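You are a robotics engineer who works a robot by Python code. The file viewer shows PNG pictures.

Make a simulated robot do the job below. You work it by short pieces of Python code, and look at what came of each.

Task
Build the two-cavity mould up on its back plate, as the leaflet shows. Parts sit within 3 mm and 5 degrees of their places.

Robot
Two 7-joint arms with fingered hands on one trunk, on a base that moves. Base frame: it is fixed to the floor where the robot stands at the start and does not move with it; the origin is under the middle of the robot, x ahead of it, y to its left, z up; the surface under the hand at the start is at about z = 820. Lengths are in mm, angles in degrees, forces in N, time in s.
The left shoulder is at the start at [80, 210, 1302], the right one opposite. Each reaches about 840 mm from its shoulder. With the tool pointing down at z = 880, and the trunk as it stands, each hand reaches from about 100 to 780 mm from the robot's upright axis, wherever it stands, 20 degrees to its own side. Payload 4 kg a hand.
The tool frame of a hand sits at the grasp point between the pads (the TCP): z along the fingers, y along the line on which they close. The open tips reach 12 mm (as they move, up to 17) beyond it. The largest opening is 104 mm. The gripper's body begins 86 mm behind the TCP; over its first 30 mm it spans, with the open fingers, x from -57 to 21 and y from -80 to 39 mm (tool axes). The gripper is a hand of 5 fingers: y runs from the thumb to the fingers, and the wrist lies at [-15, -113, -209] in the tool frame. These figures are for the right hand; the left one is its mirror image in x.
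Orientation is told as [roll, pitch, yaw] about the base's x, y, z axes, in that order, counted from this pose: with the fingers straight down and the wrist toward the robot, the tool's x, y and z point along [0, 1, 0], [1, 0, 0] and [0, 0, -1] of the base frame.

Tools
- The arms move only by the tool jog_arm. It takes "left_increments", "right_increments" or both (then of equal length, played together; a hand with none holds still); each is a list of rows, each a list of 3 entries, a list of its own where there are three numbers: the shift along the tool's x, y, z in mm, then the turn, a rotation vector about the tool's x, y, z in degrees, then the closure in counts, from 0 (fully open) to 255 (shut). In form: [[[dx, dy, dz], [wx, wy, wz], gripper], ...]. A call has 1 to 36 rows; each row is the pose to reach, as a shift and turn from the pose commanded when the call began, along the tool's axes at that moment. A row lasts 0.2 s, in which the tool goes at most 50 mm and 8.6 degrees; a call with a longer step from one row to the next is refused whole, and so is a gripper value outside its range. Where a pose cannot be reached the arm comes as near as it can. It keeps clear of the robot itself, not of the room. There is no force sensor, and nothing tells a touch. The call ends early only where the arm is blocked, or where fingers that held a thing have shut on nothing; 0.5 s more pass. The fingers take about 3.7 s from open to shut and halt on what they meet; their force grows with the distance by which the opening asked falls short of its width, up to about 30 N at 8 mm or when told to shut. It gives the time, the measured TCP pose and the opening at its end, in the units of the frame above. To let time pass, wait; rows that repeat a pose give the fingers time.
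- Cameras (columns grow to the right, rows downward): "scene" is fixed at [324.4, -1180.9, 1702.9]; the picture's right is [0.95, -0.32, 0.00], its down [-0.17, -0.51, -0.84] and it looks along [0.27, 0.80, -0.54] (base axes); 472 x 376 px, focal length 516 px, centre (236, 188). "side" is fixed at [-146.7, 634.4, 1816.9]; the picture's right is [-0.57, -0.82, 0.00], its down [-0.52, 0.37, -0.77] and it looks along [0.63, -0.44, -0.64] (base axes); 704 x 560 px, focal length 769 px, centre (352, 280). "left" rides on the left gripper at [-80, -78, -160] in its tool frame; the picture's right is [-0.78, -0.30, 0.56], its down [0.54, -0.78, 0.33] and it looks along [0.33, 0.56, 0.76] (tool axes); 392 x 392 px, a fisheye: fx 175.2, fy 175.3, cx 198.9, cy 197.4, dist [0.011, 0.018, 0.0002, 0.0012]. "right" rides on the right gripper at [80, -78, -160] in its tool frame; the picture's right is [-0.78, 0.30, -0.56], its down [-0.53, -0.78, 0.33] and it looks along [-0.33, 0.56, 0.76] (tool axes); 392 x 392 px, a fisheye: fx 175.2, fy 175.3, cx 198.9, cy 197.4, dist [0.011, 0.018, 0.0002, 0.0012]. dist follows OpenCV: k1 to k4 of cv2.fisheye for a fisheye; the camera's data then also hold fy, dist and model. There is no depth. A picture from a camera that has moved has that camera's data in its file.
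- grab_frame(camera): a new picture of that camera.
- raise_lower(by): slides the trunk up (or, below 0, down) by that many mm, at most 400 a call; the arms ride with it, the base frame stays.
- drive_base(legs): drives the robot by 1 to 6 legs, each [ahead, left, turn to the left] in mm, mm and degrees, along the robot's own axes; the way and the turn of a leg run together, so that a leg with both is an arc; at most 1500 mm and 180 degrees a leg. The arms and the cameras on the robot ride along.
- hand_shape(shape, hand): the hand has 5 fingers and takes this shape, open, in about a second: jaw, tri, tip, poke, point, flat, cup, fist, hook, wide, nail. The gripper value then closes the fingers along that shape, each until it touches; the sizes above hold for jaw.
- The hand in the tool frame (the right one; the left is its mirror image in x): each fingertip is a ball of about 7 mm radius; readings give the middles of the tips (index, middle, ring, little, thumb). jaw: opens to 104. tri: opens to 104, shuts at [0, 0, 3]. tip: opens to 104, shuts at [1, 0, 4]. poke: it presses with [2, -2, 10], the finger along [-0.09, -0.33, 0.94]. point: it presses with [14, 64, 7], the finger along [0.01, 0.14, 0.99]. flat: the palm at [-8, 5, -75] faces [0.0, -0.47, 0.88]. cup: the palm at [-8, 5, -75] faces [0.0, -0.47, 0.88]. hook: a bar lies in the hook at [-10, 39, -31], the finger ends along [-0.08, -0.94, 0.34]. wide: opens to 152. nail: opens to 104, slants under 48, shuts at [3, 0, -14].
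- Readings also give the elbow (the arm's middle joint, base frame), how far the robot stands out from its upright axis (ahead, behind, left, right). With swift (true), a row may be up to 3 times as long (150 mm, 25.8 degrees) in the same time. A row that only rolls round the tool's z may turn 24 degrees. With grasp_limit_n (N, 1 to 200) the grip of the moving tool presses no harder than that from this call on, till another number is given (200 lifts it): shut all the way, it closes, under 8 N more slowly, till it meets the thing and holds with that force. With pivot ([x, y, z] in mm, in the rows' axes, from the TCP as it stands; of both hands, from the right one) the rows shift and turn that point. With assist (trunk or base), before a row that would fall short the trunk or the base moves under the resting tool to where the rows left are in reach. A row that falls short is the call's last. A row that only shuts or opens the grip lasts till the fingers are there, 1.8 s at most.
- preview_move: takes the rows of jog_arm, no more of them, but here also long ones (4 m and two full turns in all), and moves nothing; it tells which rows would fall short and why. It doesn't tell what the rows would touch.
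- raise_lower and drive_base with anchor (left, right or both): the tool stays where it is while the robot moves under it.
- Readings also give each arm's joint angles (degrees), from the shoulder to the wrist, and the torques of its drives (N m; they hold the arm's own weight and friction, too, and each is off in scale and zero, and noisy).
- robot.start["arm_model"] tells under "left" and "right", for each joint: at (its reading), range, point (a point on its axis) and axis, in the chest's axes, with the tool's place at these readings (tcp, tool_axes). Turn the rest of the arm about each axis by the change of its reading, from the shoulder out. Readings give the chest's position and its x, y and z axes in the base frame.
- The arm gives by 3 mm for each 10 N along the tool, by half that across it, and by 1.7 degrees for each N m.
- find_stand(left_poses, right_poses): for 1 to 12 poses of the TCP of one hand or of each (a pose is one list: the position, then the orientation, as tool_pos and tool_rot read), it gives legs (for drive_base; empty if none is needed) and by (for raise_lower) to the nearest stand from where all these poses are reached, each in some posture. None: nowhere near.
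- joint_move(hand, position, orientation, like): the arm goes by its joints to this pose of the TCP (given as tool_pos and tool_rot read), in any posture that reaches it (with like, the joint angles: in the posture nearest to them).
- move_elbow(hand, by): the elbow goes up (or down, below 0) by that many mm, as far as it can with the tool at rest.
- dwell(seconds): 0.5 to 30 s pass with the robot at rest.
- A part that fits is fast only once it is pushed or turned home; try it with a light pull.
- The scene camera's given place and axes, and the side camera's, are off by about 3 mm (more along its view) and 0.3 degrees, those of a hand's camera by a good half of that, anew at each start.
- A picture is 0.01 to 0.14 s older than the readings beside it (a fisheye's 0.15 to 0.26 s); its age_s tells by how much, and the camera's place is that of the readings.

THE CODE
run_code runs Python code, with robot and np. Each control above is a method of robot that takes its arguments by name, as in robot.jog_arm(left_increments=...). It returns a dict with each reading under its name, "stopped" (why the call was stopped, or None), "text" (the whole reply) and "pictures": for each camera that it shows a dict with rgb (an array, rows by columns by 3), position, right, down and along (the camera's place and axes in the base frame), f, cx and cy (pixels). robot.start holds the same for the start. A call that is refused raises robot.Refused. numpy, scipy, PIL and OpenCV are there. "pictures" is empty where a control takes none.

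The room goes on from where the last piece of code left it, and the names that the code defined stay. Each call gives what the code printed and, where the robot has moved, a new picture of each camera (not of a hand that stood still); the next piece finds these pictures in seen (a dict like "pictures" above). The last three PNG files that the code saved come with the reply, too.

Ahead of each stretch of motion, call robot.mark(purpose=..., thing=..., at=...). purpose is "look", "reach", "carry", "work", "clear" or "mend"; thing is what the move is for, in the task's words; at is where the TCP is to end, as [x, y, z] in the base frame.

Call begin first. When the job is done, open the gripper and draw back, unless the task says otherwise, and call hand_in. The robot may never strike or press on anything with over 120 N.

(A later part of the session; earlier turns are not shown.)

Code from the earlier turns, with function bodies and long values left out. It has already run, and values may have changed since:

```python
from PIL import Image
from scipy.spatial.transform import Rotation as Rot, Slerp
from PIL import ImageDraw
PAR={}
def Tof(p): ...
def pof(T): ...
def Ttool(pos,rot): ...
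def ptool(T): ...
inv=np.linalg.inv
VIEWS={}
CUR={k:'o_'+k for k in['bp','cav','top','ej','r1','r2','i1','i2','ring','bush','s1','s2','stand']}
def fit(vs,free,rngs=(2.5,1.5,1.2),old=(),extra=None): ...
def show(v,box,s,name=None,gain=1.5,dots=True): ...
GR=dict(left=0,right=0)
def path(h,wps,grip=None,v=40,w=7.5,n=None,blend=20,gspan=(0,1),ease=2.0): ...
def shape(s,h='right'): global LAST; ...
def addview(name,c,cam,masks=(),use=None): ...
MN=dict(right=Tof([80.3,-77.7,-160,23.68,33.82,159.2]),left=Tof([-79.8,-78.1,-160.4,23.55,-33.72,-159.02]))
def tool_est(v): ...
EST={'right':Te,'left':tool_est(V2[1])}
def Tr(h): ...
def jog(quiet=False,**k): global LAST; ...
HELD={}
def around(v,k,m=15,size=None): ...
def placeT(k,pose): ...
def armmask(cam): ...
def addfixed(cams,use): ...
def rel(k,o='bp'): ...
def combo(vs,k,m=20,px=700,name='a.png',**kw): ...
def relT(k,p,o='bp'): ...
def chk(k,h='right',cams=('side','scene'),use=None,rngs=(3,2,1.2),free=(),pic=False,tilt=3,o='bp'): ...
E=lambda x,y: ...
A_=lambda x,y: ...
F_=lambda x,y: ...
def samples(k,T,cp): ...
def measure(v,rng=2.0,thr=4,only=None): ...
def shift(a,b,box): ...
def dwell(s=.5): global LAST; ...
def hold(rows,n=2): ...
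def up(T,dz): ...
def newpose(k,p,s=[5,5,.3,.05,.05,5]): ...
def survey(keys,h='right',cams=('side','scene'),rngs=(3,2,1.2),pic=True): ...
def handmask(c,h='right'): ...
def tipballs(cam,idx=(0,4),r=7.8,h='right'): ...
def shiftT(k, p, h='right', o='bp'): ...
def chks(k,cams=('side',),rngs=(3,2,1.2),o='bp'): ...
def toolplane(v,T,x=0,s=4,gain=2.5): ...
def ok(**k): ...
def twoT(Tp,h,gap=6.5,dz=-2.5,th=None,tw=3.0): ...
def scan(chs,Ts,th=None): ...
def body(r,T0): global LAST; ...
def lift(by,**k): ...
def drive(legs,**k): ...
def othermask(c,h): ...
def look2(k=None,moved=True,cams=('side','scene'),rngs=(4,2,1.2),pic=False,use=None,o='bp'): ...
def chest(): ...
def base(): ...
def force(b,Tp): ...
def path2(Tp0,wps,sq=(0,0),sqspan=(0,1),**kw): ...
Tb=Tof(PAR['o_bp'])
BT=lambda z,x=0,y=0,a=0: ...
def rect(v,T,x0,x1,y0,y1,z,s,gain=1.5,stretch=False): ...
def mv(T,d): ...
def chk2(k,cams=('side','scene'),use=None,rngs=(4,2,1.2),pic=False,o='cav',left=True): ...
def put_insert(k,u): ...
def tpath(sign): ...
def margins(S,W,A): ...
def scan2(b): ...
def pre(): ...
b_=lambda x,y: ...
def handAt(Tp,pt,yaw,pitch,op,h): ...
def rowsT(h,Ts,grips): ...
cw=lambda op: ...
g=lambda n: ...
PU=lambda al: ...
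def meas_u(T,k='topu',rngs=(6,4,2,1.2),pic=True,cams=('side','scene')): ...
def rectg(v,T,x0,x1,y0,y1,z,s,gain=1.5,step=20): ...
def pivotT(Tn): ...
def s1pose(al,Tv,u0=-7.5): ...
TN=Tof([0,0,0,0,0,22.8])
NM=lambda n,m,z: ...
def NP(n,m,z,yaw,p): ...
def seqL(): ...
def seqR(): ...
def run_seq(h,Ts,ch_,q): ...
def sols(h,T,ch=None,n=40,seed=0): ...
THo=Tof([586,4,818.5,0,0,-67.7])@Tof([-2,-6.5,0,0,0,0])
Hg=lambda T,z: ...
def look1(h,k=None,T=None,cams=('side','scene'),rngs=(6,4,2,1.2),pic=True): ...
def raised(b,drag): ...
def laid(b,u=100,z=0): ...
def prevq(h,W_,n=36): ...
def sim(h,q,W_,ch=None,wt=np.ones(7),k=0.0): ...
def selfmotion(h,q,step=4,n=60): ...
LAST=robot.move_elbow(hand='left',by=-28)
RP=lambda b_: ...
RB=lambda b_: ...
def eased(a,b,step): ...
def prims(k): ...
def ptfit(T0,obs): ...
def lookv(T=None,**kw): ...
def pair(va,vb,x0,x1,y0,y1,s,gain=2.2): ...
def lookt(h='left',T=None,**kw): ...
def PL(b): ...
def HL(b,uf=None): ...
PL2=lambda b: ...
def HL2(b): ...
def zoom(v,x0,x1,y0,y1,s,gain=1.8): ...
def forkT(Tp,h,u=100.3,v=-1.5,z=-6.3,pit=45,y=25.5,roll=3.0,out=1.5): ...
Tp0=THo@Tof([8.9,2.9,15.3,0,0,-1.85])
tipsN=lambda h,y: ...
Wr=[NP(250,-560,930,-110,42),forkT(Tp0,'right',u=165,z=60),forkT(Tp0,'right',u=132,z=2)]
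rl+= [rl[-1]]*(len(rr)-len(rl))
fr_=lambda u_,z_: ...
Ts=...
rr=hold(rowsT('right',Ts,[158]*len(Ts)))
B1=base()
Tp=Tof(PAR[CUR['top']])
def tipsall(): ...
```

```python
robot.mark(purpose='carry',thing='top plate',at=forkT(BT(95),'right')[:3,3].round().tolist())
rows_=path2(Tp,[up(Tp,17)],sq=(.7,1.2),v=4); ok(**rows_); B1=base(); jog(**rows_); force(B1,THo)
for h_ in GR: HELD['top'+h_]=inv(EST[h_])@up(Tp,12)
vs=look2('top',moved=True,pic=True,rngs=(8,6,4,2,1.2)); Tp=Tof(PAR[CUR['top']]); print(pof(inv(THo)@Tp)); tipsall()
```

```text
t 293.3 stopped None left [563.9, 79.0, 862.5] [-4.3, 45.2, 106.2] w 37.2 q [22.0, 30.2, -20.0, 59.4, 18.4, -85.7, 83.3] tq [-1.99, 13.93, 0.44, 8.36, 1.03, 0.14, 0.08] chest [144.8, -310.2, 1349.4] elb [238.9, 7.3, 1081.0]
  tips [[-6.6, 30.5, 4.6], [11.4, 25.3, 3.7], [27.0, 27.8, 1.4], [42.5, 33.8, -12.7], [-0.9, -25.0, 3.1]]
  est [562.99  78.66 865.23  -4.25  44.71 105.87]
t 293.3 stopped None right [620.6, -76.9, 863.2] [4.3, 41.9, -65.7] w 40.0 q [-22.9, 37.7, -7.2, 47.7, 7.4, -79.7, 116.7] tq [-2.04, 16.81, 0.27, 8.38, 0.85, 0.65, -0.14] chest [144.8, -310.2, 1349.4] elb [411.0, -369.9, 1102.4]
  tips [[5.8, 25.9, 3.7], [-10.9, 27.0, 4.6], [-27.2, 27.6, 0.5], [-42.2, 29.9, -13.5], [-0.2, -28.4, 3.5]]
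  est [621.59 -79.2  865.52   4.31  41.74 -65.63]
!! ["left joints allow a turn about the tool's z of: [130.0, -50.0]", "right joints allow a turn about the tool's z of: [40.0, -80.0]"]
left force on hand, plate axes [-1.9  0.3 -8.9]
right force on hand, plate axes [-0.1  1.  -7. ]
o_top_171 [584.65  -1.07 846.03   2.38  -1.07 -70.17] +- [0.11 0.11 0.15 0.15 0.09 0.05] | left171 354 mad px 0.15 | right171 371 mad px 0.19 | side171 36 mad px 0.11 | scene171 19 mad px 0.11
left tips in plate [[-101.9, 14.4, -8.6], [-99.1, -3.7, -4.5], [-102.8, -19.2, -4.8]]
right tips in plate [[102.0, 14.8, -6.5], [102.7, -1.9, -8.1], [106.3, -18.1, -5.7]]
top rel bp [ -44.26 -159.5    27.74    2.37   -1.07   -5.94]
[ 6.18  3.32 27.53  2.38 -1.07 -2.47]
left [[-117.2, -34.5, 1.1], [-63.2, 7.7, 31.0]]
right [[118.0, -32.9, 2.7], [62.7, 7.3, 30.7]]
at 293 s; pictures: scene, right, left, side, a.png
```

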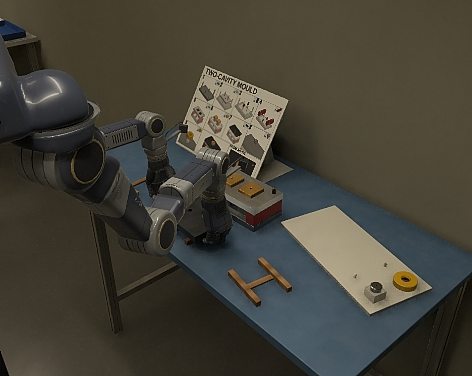

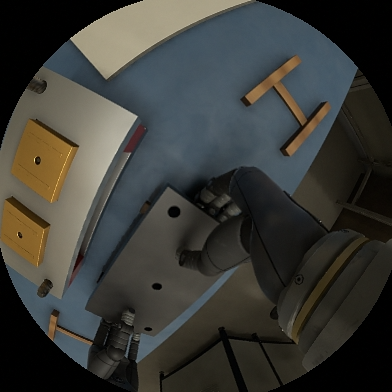

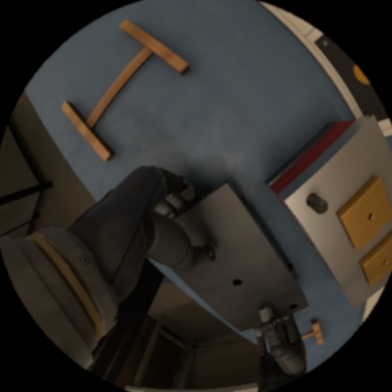

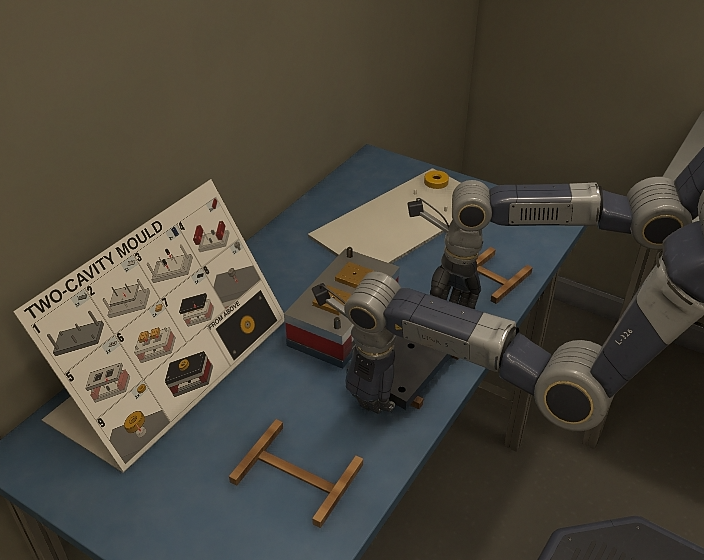

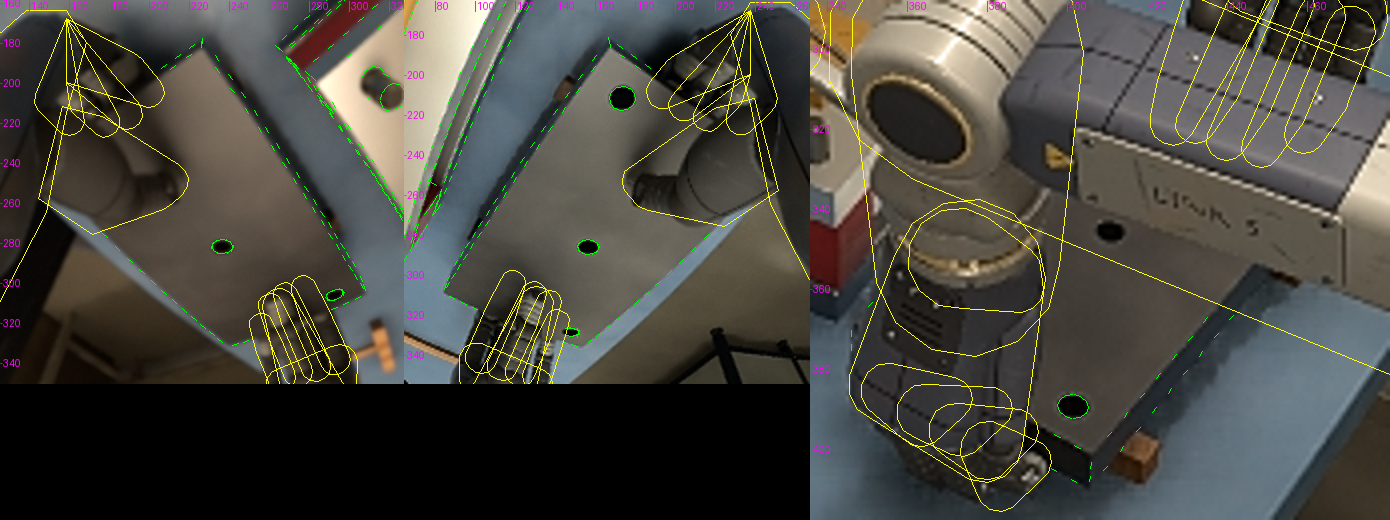

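```python
def go2(Tt,v=6,w=1.5,sq=(0,0),pic=False,rngs=(4,2,1.2),wps=()):
    global Tp,vs
    rows_=path2(Tp,list(wps)+[Tt],sq=sq,v=v,w=w,blend=4); ok(**rows_); b=base(); jog(quiet=True,**rows_); force(b,Tb)
    vs=look2('top',moved=True,pic=pic,rngs=rngs); Tp=Tof(PAR[CUR['top']]); tipsall()
go2(Tof([*(Tp[:3,3]+[0,0,10]),0,0,pof(Tb)[5]]),pic=True)
```

```text
!! ["left joints allow a turn about the tool's z of: [150.0, -60.0]", "right joints allow a turn about the tool's z of: [30.0, -150.0]"]
left force on hand, plate axes [ 0.1  0.3 -0.3]
right force on hand, plate axes [ 0.3  0.5 -0.9]
o_top_172 [584.57  -2.1  855.32   1.38   0.15 -64.12] +- [0.11 0.11 0.15 0.14 0.08 0.05] | left172 360 mad px 0.12 | right172 369 mad px 0.13 | side172 39 mad px 0.12 | scene172 18 mad px 0.06
left tips in plate [[-100.0, 13.7, -7.3], [-99.0, -3.2, -4.4], [-104.4, -20.1, -5.6]]
right tips in plate [[101.7, 15.4, -6.9], [102.4, -1.3, -8.2], [106.7, -17.4, -5.7]]
top rel bp [ -43.36 -160.01   37.03    1.37    0.15    0.11]
left [[-115.8, -35.5, 1.5], [-65.5, 6.5, 28.1]]
right [[117.7, -32.1, 3.4], [62.2, 8.5, 30.2]]
at 296 s; pictures: scene, right, left, side, a.png
```

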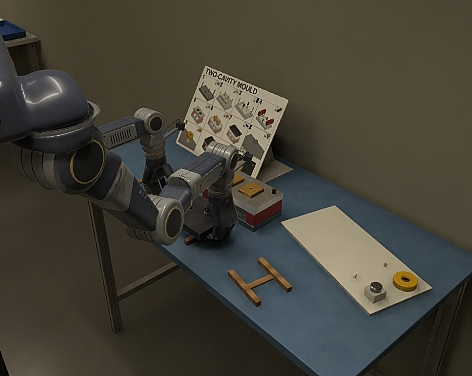

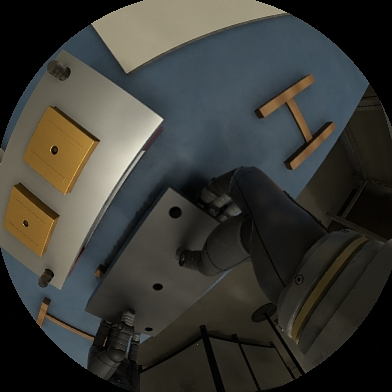

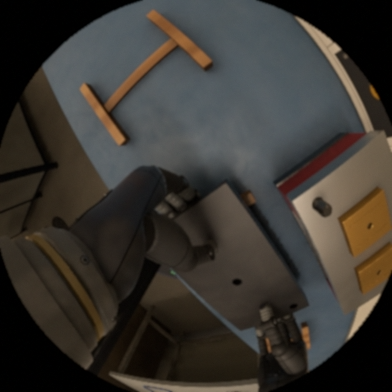

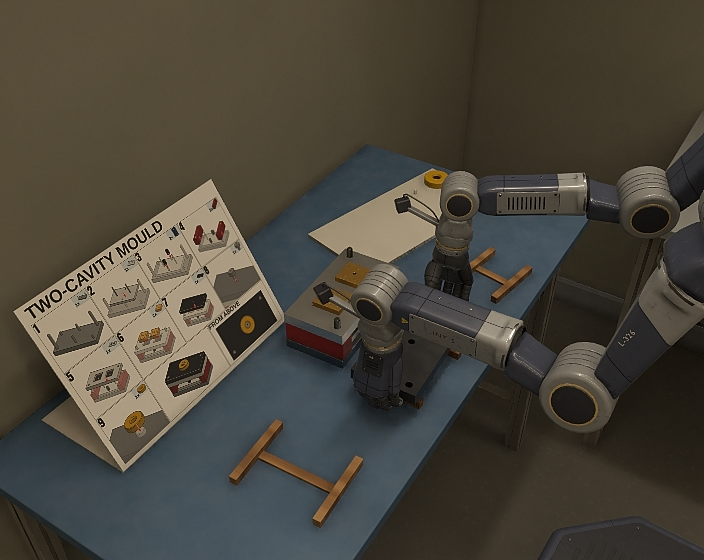

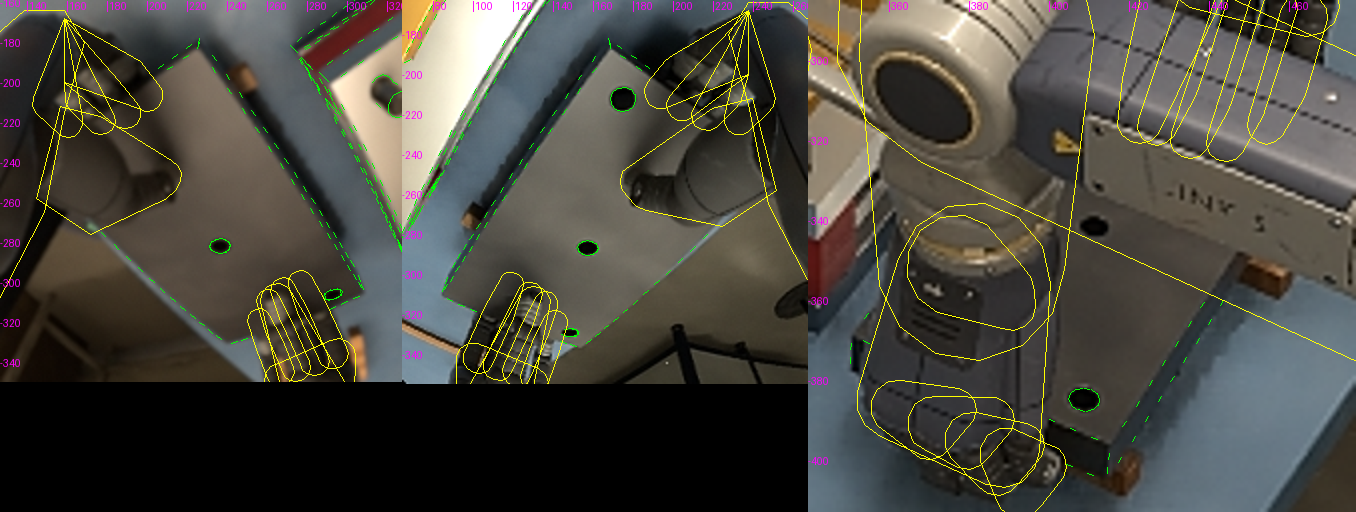

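```python
for n_,on_ in ((169,'o_top_170'),(171,'o_top_171'),(172,'o_top_172')):
    Tq_=Tof(PAR[on_])
    for h_ in GR:
        v_=[v for v in (VIEWS.values() if isinstance(VIEWS,dict) else VIEWS) if v['name']=='%s%d'%(h_,n_)][0]; Th_=tool_est(v_)
        F_=forkT(np.eye(4),h_,pit=45 if h_=='left' else 42,roll=0,out=0)
        print(n_,h_,'hand in plate',pof(inv(Tq_)@Th_@inv(F_))[3:].round(2),(inv(Tq_)@Th_)[:3,3].round(1),'hand roll abs',pof(Th_@inv(F_))[3].round(2))
for h_ in GR: print(pof(Tr(h_)@inv(forkT(np.eye(4),h_,pit=45 if h_=='left' else 42,roll=0,out=0)))[3:].round(2),LAST[h_+'_grip_width'],LAST[h_+'_fingertips'],LAST[h_+'_joint angles'])
```

```text
169 left hand in plate [ 3.02  0.26 -1.13] [-85.4   6.6  14.3] hand roll abs 3.02
169 right hand in plate [ 3.22 -0.12  1.5 ] [84.9  7.6 14.4] hand roll abs 3.22
171 left hand in plate [ 0.53  0.98 -0.97] [-83.3   7.2  15.8] hand roll abs 2.93
171 right hand in plate [0.77 1.1  1.54] [85.8  8.3 13.9] hand roll abs 3.11
172 left hand in plate [-0.67  0.65 -1.27] [-83.1   7.5  15.7] hand roll abs 0.7
172 right hand in plate [-0.43  0.78  1.68] [85.4  9.2 13.4] hand roll abs 0.95
[  0.86   0.49 -65.25] 36.5 [[-6.1, 28.1, 4.5], [10.9, 25.3, 3.5], [27.8, 29.8, 1.0], [43.6, 32.9, -11.7], [0.8, -21.3, 3.4]] [21.5, 28.7, -19.3, 63.8, 16.5, -90.0, 90.3]
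[  1.17   0.81 -62.67] 40.0 [[5.8, 25.9, 3.7], [-10.9, 27.0, 4.6], [-27.1, 28.2, 0.3], [-42.2, 29.9, -13.5], [-0.2, -28.4, 3.5]] [-21.8, 42.6, -7.1, 41.3, 9.9, -80.6, 108.6]
at 296 s; pictures: none, as the robot has not moved
```

```python
z_=[[[0,0,0],[0,0,0],255]]*3
B1=base(); jog(left=z_,right=z_,grasp_limit_n=8); force(B1,Tb)
vs=look2('top',moved=True,pic=True,rngs=(6,4,2,1.2)); Tp=Tof(PAR[CUR['top']]); tipsall()
```

```text
t 296.7 stopped None left [555.7, 73.7, 873.6] [-0.8, 44.0, 114.3] w 36.5 q [21.3, 28.9, -19.5, 63.6, 16.3, -90.2, 90.6] tq [-1.93, 14.09, 0.22, 8.16, 1.11, 0.03, 0.02] chest [144.9, -310.2, 1349.4] elb [234.5, 1.4, 1079.9]
  tips [[-6.1, 28.1, 4.5], [11.0, 23.7, 2.8], [28.2, 26.9, -0.3], [42.5, 32.7, -12.2], [-1.1, -20.8, 2.1]]
  est [554.74  75.78 871.38  -0.98  44.17 113.93]
t 296.7 stopped None right [628.4, -73.5, 870.6] [1.6, 42.9, -61.4] w 36.2 q [-21.7, 42.5, -7.1, 41.4, 10.0, -80.5, 108.4] tq [-1.74, 17.03, 0.69, 8.46, 1.03, 0.58, -0.05] chest [144.9, -310.2, 1349.4] elb [430.3, -360.2, 1116.7]
  tips [[6.0, 28.9, 4.9], [-10.1, 24.8, 3.5], [-27.1, 28.8, 0.1], [-41.4, 28.7, -13.4], [0.5, -21.4, 1.5]]
  est [629.87 -75.05 868.75   1.29  42.88 -61.56]
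!! ["left joints allow a turn about the tool's z of: [150.0, -60.0]", "right joints allow a turn about the tool's z of: [30.0, -150.0]"]
left force on hand, plate axes [-0.3  0.   0.2]
right force on hand, plate axes [-0.1 -0.1  0.2]
o_top_173 [585.03  -2.89 855.01  -0.69   0.71 -63.99] +- [0.11 0.11 0.15 0.15 0.08 0.05] | left173 355 mad px 0.15 | right173 362 mad px 0.13 | side173 39 mad px 0.11 | scene173 18 mad px 0.09
left tips in plate [[-100.5, 13.9, -7.3], [-99.0, -3.4, -3.4], [-103.9, -20.5, -3.7]]
right tips in plate [[102.2, 15.5, -7.8], [100.6, -0.8, -4.4], [106.3, -17.6, -5.1]]
top rel bp [ -42.45 -159.94   36.71   -0.7     0.71    0.25]
left [[-116.7, -34.5, 0.4], [-67.6, 7.3, 28.6]]
right [[115.7, -31.9, 4.5], [67.4, 7.9, 28.3]]
at 297 s; pictures: scene, right, side, a.png
```

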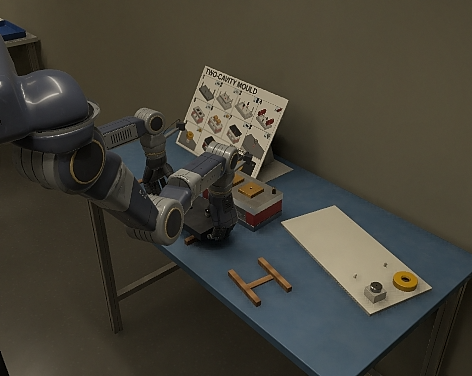

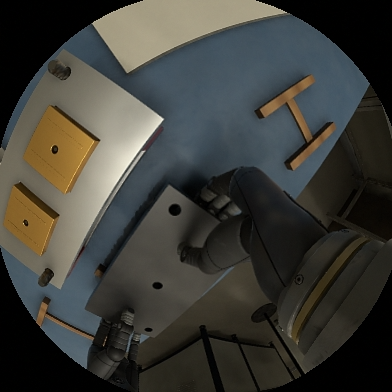

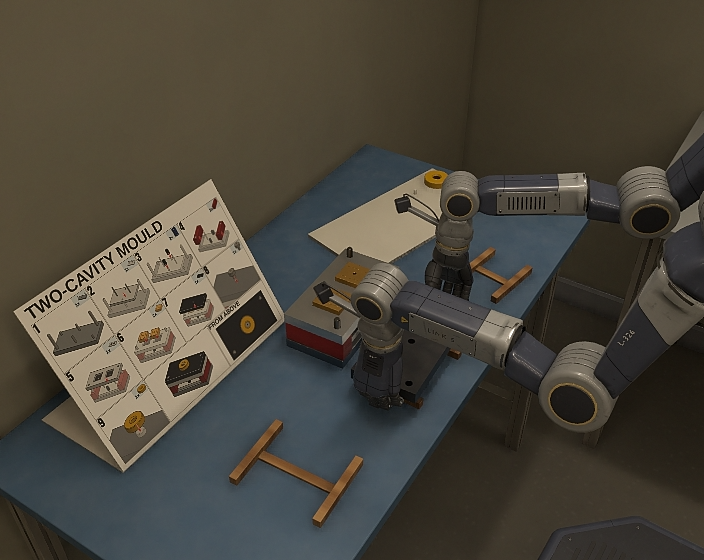

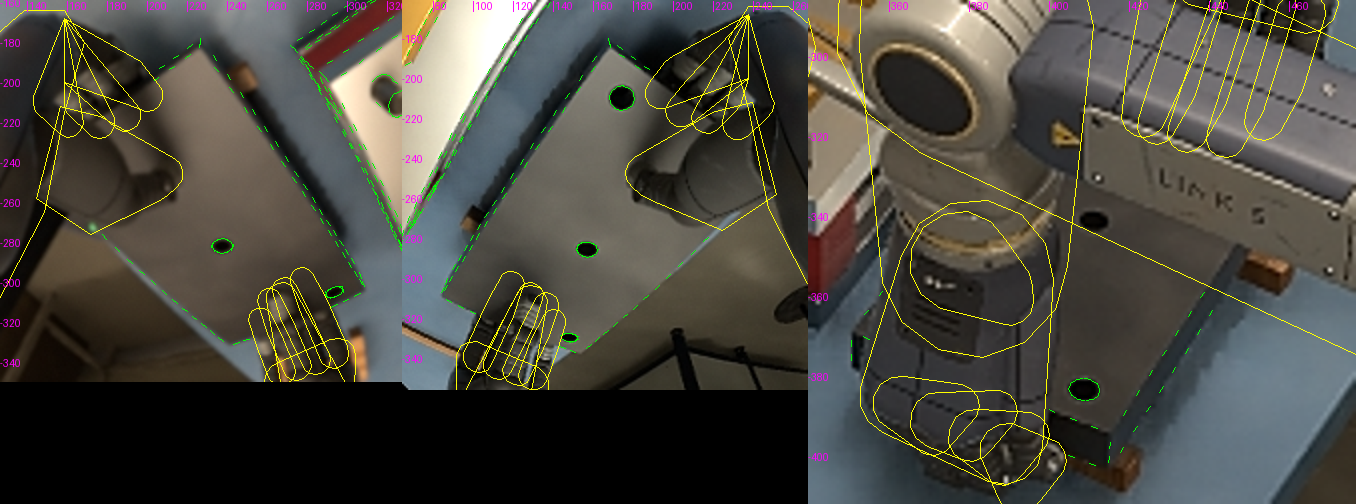

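```python
lift(88)
vs=look2('top',moved=True,pic=False,rngs=(6,4,2,1.2)); Tp=Tof(PAR[CUR['top']]); tipsall()
for h_ in GR: print(h_,ptool(inv(Tp)@EST[h_]))
dl_=(Rot.from_euler('z',-LAST['robot x, y, heading'][2],degrees=True).as_matrix()@(Tb[:3,3]-Tp[:3,3]))[:2]; print(dl_)
for h_ in GR: print('camera at goal',(inv(TN)@BT(125)@inv(Tp)@EST[h_]@MN[h_])[:3,3].round())
```

```text
left [555.29  76.88 957.86  -0.61  44.02 114.27] [21.9, 29.0, -20.3, 63.5, 16.7, -90.1, 90.8]
right [630.47 -74.15 956.34   1.36  43.09 -61.49] [-21.7, 42.5, -7.1, 41.3, 10.2, -80.4, 108.3]
None [143.0, -313.4, 20.2] [145.8, -309.9, 1436.9] []
o_top_174 [584.58  -2.29 942.9   -0.61   1.   -64.1 ] +- [0.1  0.11 0.12 0.14 0.08 0.05] | left174 516 mad px 0.16 | right174 473 mad px 0.11 | side174 53 mad px 0.1 | scene174 35 mad px 0.1
left tips in plate [[-100.2, 13.7, -7.7], [-98.7, -3.5, -3.7], [-103.5, -20.6, -4.2]]
right tips in plate [[102.4, 15.7, -7.2], [100.8, -0.5, -4.0], [107.6, -18.5, -5.1]]
top rel bp [ -43.19 -160.08  124.61   -0.61    1.      0.14]
left [[-116.3, -34.7, -0.1], [-66.8, 6.4, 28.7]]
right [[116.0, -33.6, 4.6], [65.4, 7.1, 29.0]]
left [-83.64   6.8   15.18  -1.61  44.89 177.62]
right [84.51  8.46 15.58  2.47 42.09  3.34]
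[163.52 -27.45]
camera at goal [ 777. -119. 1129.]
camera at goal [ 792. -391. 1132.]
at 298 s; pictures: scene, right, left, side
```

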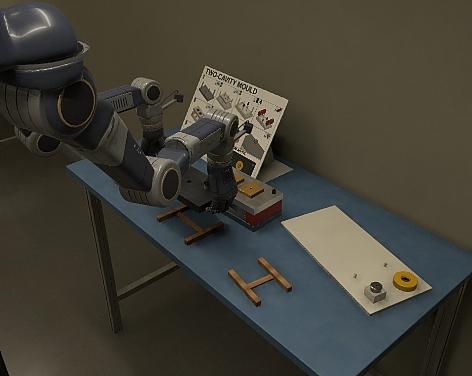

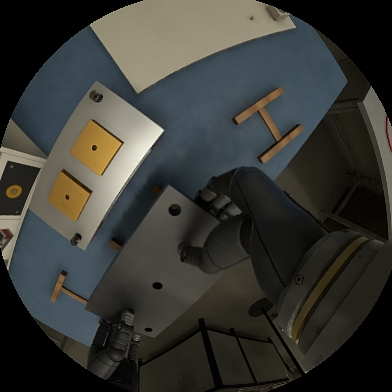

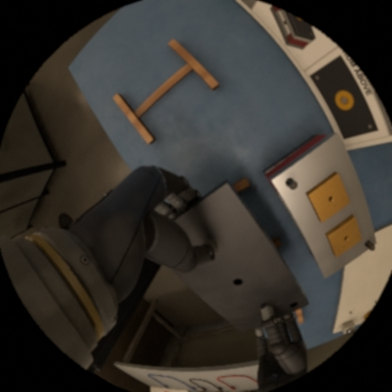

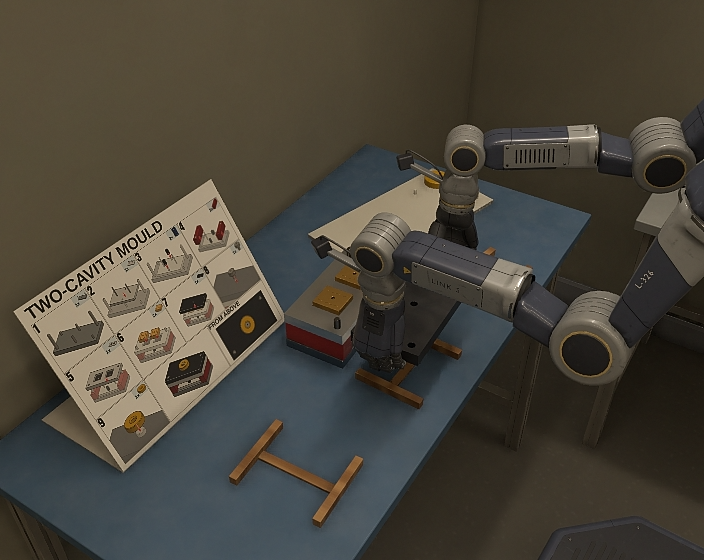

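```python
robot.mark(purpose='carry',thing='top plate',at=(BT(92)@inv(HELD['topright']))[:3,3].round().tolist())
drive([[162,-27,0]])
vs=look2('top',moved=True,pic=True,rngs=(8,6,4,2,1.2)); Tp=Tof(PAR[CUR['top']]); tipsall()
for h_ in GR: print(h_,ptool(inv(Tp)@EST[h_]),ptool(EST[h_]),ptool(Tr(h_)))
```

```text
left [715.33 106.94 960.06  -0.51  44.02 114.25] [22.1, 28.6, -20.3, 64.4, 16.7, -90.4, 90.8]
right [789.98 -43.47 955.81   1.32  43.42 -61.06] [-21.6, 42.0, -7.1, 42.5, 10.3, -81.0, 108.3]
None [298.0, -285.5, 20.7] [311.6, -277.7, 1437.9] []
o_top_175 [737.4   30.53 945.19  -2.89   0.84 -65.09] +- [0.16 0.16 0.16 0.21 0.11 0.08] | left175 300 mad px 0.11 | right175 407 mad px 0.12 | side175 46 mad px 0.14 | scene175 15 mad px 0.25
left tips in plate [[-98.3, 13.8, -9.4], [-96.4, -3.5, -6.0], [-100.9, -20.7, -7.0]]
right tips in plate [[102.3, 15.7, -9.1], [101.1, -0.7, -6.2], [108.3, -18.5, -7.8]]
top rel bp [ -6.31  -8.19 126.89  -2.89   0.84  -0.86]
left [[-113.4, -35.2, -3.3], [-64.6, 5.9, 26.6]]
right [[117.1, -33.6, 1.5], [65.8, 5.4, 27.1]]
left [-81.48   6.46  13.17  -4.2   44.56 176.91] [709.62 107.25 959.21  -0.14  43.81 114.67] [717.2 106.4 960.6  -0.6  44.2 114.5]
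right [84.74  7.5  13.65  4.27 42.39  5.86] [780.58 -43.05 957.19   0.43  43.45 -61.83] [789.8 -41.3 956.9   1.2  43.4 -61.3]
at 300 s; pictures: scene, right, left, side, a.png
```

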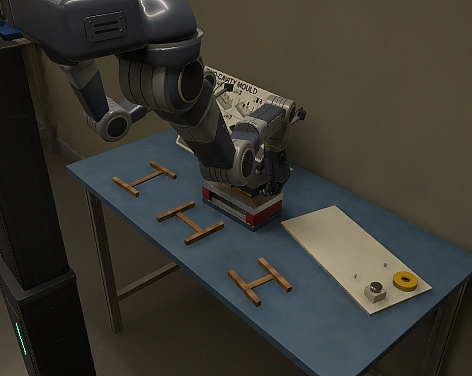

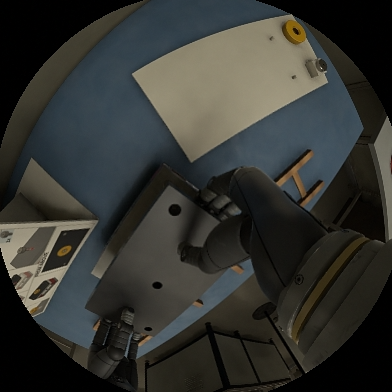

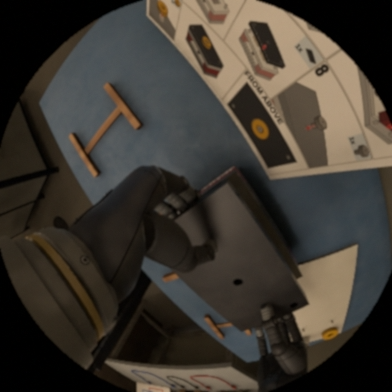

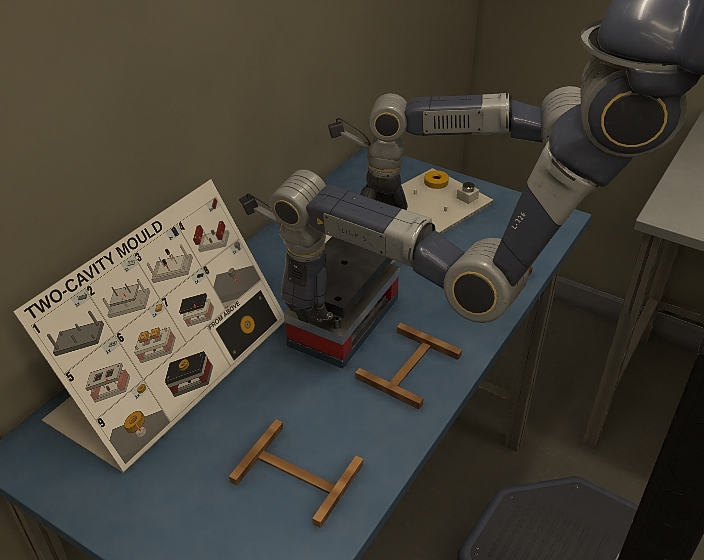

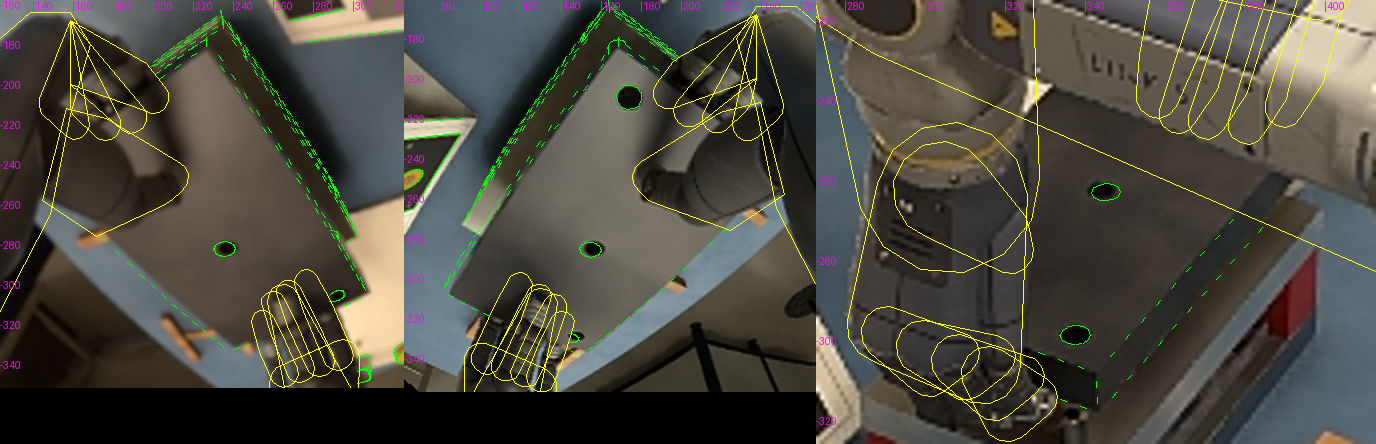

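```python
vsW=vs; TpW=Tp
def from_read(n0,on):
    for h in GR:
        v=VIEWS['%s%d'%(h,n0)]; EST[h]=Tr(h)@inv(v['Tread'])@tool_est(v); HELD['top'+h]=inv(tool_est(v))@Tof(PAR[on]); print(h,pof(inv(Tb)@EST[h]@HELD['top'+h]))
from_read(174,'o_top_174')
vs=look2('top',moved=True,pic=True,rngs=(1.5,1.2,1.0)); Tp=Tof(PAR[CUR['top']]); tipsall()
for h_ in GR: print(h_,ptool(inv(Tp)@EST[h_]),ptool(EST[h_]),ptool(Tr(h_)))
Image.fromarray(np.hstack([np.array(show(v_,(0,0,392,392),2)) for v_ in (vs[0],vsW[0])])).save('/tmp/b.png')
Image.fromarray(np.hstack([np.array(show(v_,(0,0,392,392),2)) for v_ in (vs[1],vsW[1])])).save('/tmp/c.png')
```

```text
left [ -1.32  -1.71 125.36  -0.76   0.9    0.09]
right [ -1.55  -2.61 123.96  -0.91   1.29   0.6 ]
o_top_176 [743.57  29.91 942.47  -0.8    0.93 -63.9 ] +- [0.13 0.16 0.15 0.15 0.09 0.06] | left176 211 mad px 0.18 | right176 273 mad px 0.18 | side176 49 mad px 0.11 | scene176 16 mad px 0.17
left tips in plate [[-99.5, 14.5, -8.1], [-98.0, -2.8, -4.2], [-102.9, -19.9, -4.7]]
right tips in plate [[102.4, 15.7, -7.1], [100.8, -0.5, -3.7], [107.6, -18.5, -4.8]]
top rel bp [ -3.07  -2.9  124.16  -0.8    0.93   0.33]
left [[-115.7, -33.9, -0.7], [-66.0, 6.8, 28.2]]
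right [[116.2, -33.5, 4.9], [65.5, 7.1, 29.4]]
left [-82.87   7.4   14.68  -1.92  44.73 177.2 ] [714.04 107.46 958.38  -0.75  43.84 114.12] [717.2 106.4 960.6  -0.6  44.2 114.5]
right [84.56  8.5  15.87  2.23 42.42  3.36] [788.71 -42.41 956.85   1.21  43.39 -61.23] [789.8 -41.3 956.9   1.2  43.4 -61.3]
at 300 s; pictures: a.png, b.png, c.png
```

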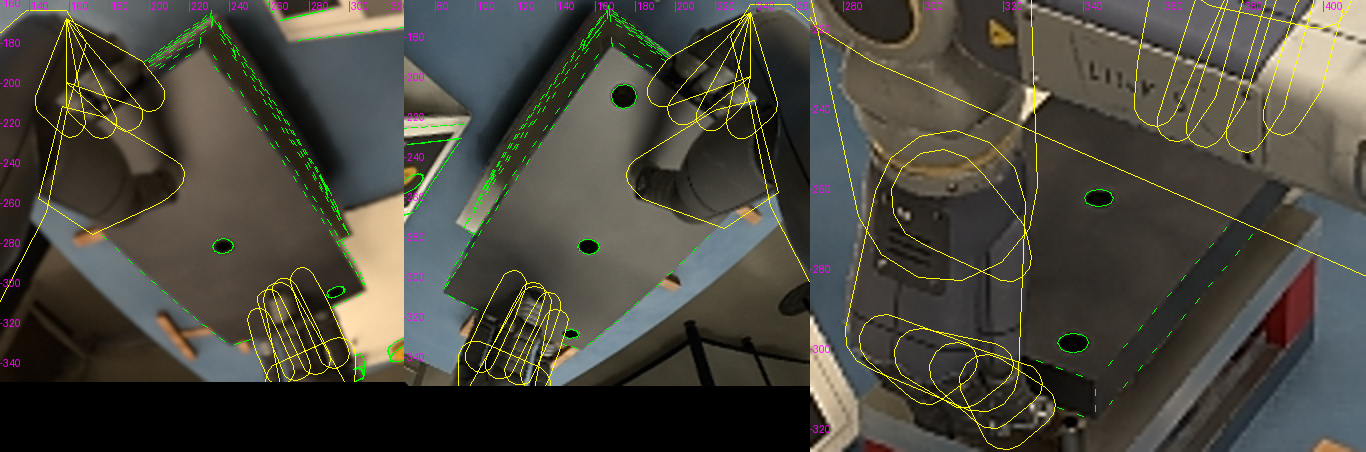

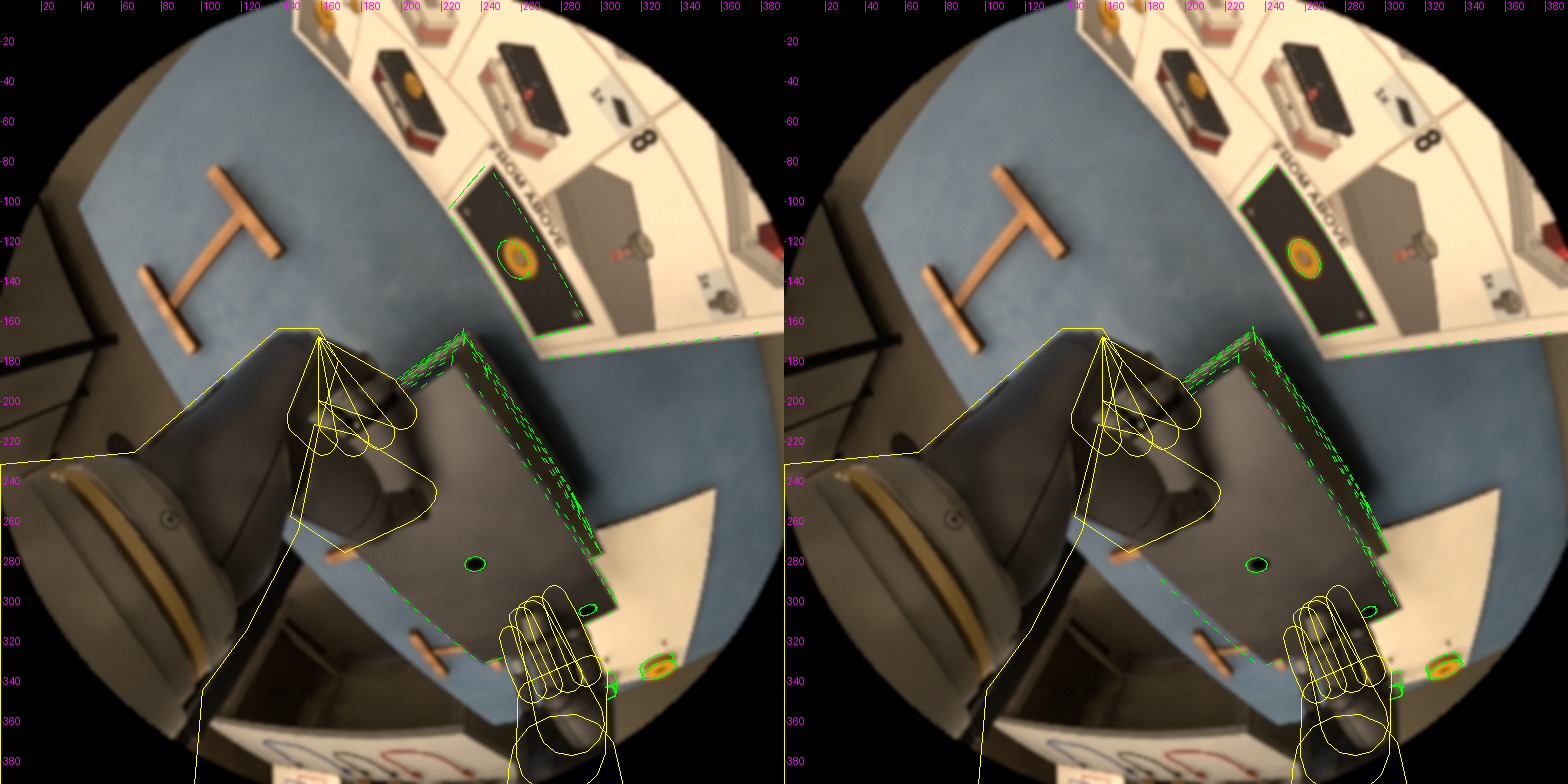

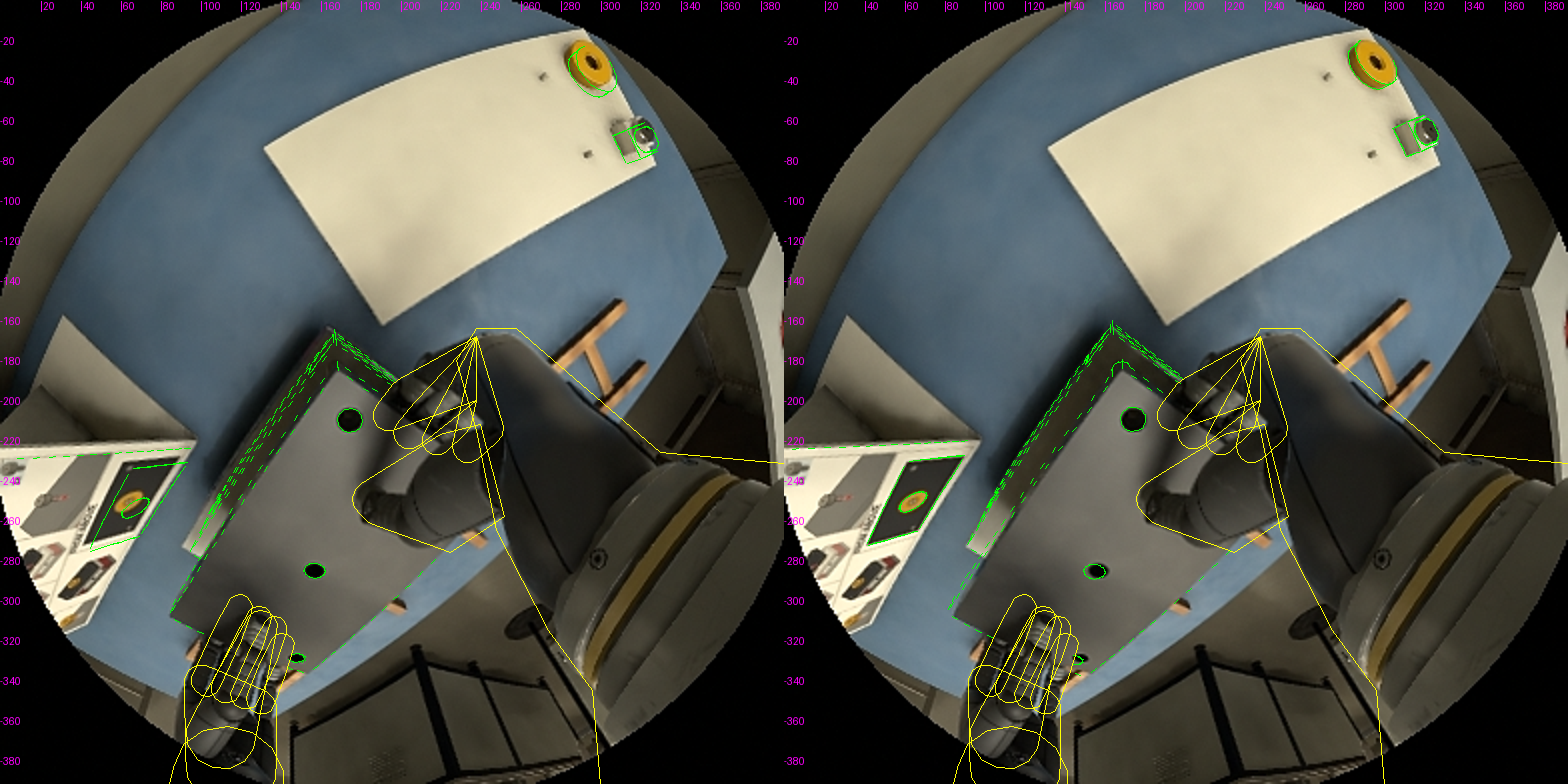

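```python
from_read(174,'o_top_174'); Tp=Tof((pof(EST['left']@HELD['topleft'])+pof(EST['right']@HELD['topright']))/2)
go2(BT(110),v=5,pic=True,rngs=(3,2,1.2))
for h_ in GR: print(h_,ptool(inv(Tp)@EST[h_]),ptool(EST[h_]),ptool(Tr(h_)))
def holes(): print('holes - pillars',[((inv(Tb)@Tp@[s*g('pu'),s*g('pv'),0,1])[:3]-[s*g('pu'),s*g('pv'),0]).round(1).tolist() for s in (-1,1)])
holes()
Image.fromarray(np.hstack([np.array(show(v_,(0,0,392,392),2)) for v_ in vs[:2]])).save('/tmp/b.png')
```

```text
left [ -1.32  -1.71 125.36  -0.76   0.9    0.09]
right [ -1.55  -2.61 123.96  -0.91   1.29   0.6 ]
!! ["left joints allow a turn about the tool's z of: [140.0, -50.0]", "right joints allow a turn about the tool's z of: [20.0, -80.0]"]
left force on hand, plate axes [-1.1 -1.5  1.1]
right force on hand, plate axes [ 0.5 -1.2  1.3]
o_top_177 [745.02  28.17 928.12  -0.19  -0.15 -64.21] +- [0.11 0.14 0.13 0.15 0.09 0.05] | left177 312 mad px 0.11 | right177 413 mad px 0.1 | side177 48 mad px 0.1 | scene177 22 mad px 0.07
left tips in plate [[-100.9, 14.2, -7.2], [-99.2, -3.0, -3.3], [-104.0, -20.1, -3.8]]
right tips in plate [[102.4, 15.8, -7.3], [100.8, -0.4, -4.0], [107.6, -18.4, -5.2]]
top rel bp [ -0.88  -2.35 109.82  -0.19  -0.15   0.02]
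left [[-116.7, -34.3, 0.2], [-67.3, 6.8, 29.1]]
right [[116.2, -33.5, 4.4], [65.7, 7.1, 29.2]]
left [-84.18   7.27  15.6   -1.96  44.68 177.64] [714.97 107.19 943.47  -1.71  44.84 113.6 ] [716.  106.1 944.5  -2.1  45.1 113.7]
right [84.67  8.51 15.68  2.55 42.63  3.52] [789.55 -44.31 944.     2.28  42.49 -60.88] [786.8 -42.3 945.2   2.2  42.3 -61. ]
holes - pillars [[-0.9, -2.4, 109.7], [-0.9, -2.3, 109.9]]
at 302 s; pictures: scene, right, left, side, a.png, b.png
```

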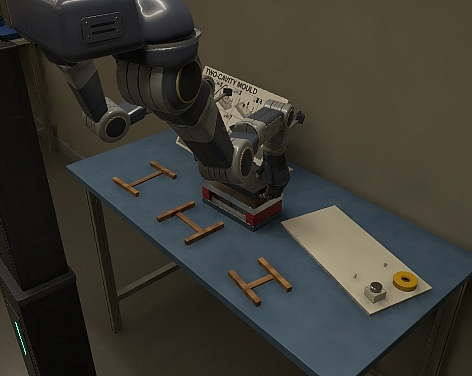

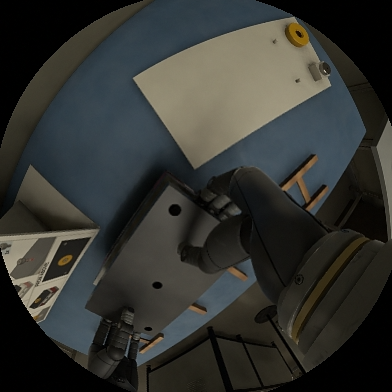

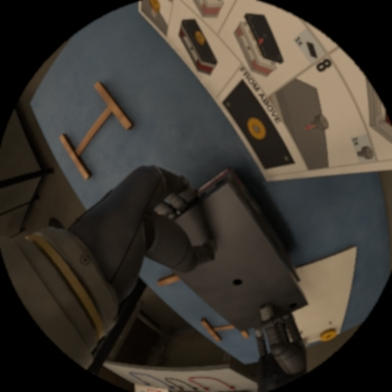

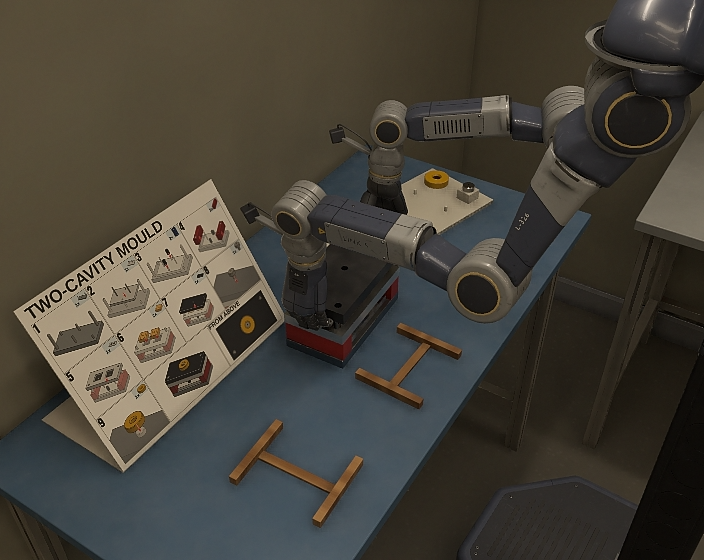

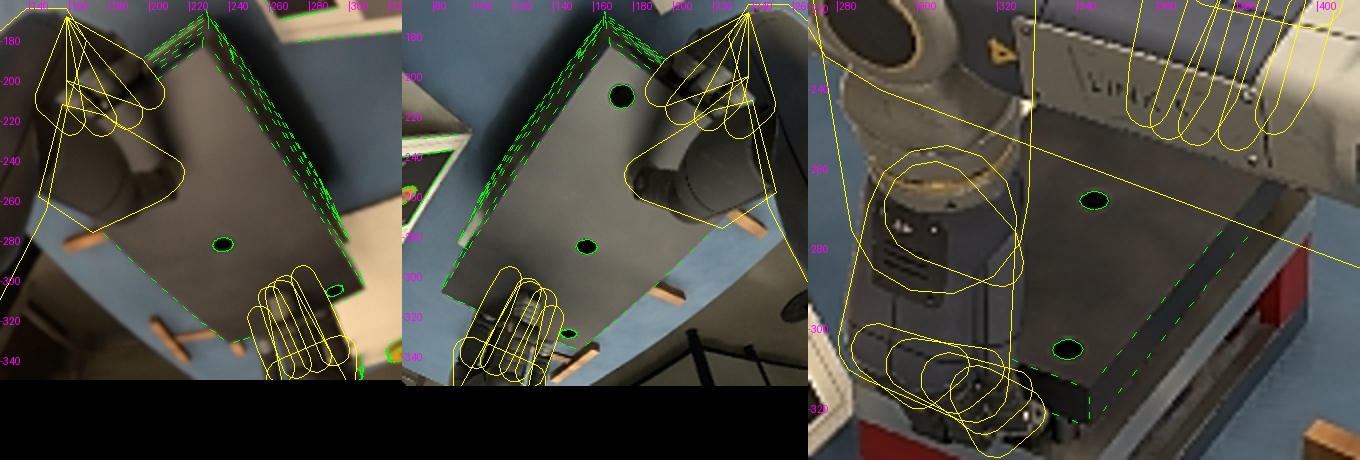

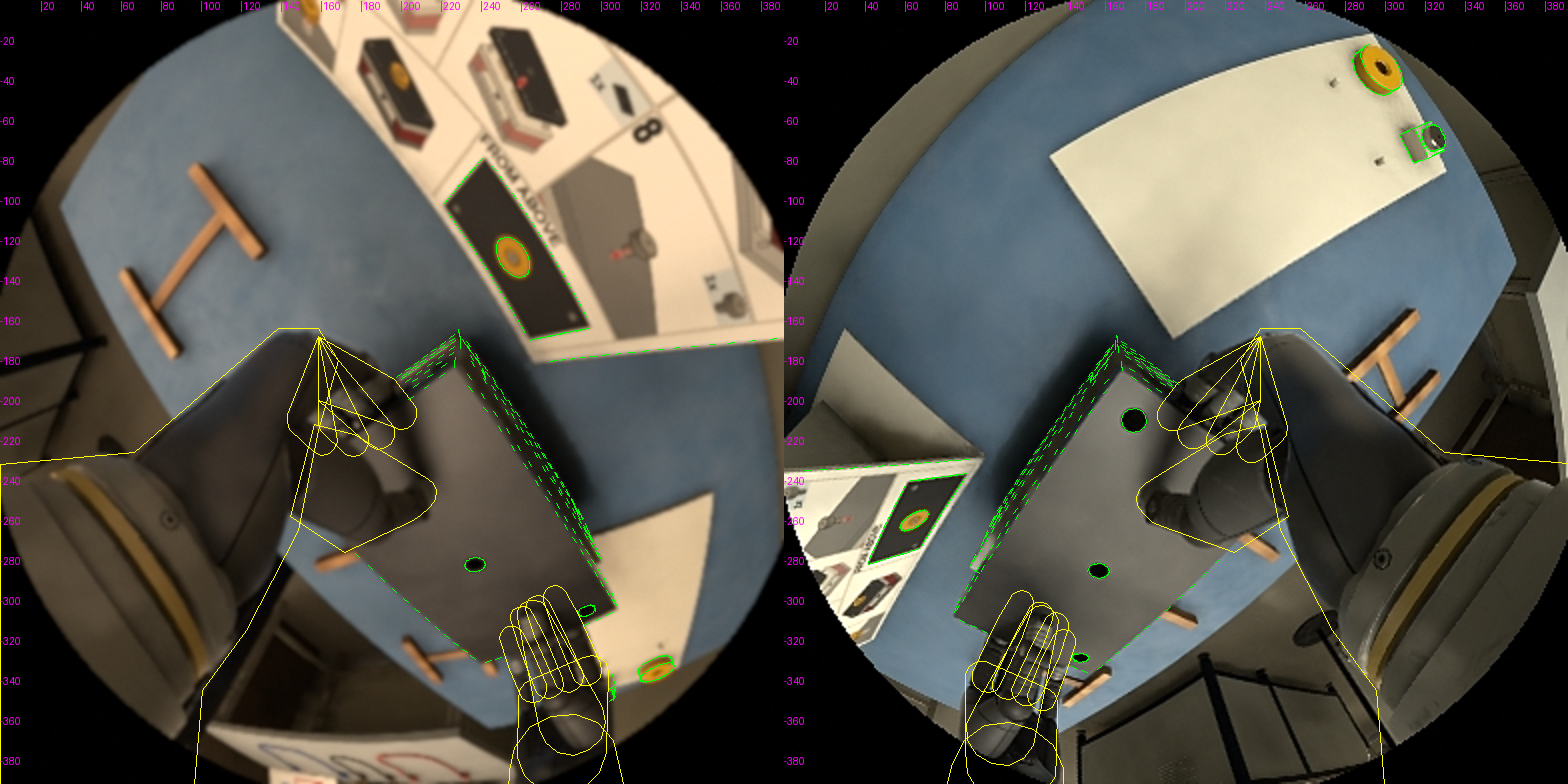

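```python
ims_=[]
for s_ in (-1,1):
    row_=[]
    for nm_ in ('right133','right137','right148','left160','left174','right174','side151'):
        Tq_=Tb@Tof([s_*g('pu'),s_*g('pv'),0,0,0,0]); I_=Image.fromarray(rect(VIEWS[nm_],Tq_,-14,14,-14,14,97.8,8,1.6)); ImageDraw.Draw(I_).ellipse([(14-6)*8,(14-6)*8,(14+6)*8,(14+6)*8],outline=(0,255,0)); row_.append(np.array(I_))
    ims_.append(np.hstack(row_))
Image.fromarray(np.vstack(ims_)).save('/tmp/b.png'); print(g('h_big'),PAR['d_pil'])
# fixed cameras only, from the unobstructed pictures
keep_=dict(CUR); del CUR['top']; nm_=newpose('bp',PAR['o_bp'],[3,3,.3,.05,.05,2]); n2_=newpose('cav',PAR[keep_['cav']],[3,3,.3,.05,.05,2])
vv_=[addview('t_'+c_,VIEWS[c_+'151']['c'],c_,[],['bp','cav']) for c_ in ('side','scene')]; fit(vv_,[nm_,n2_]); print(pof(inv(Tb)@Tof(PAR[nm_])),pof(inv(Tb)@Tof(PAR[n2_])))
CUR.clear(); CUR.update(keep_)
```

```text
6.179840910883935 [ 6.04 79.21]
o_bp_178 [747.7   28.53 818.14   0.02   0.   -64.26] +- [0.15 0.16 0.16 0.05 0.05 0.09]
o_cav_179 [748.05  28.27 877.95   0.17  -0.05 -64.36] +- [0.12 0.11 0.11 0.05 0.04 0.07]
t_side 217 mad px 0.1
t_scene 216 mad px 0.1
[-0.03  0.2  -0.16  0.01  0.   -0.03] [ 0.35  0.42 59.65  0.17 -0.05 -0.12]
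at 302 s; pictures: b.png
```

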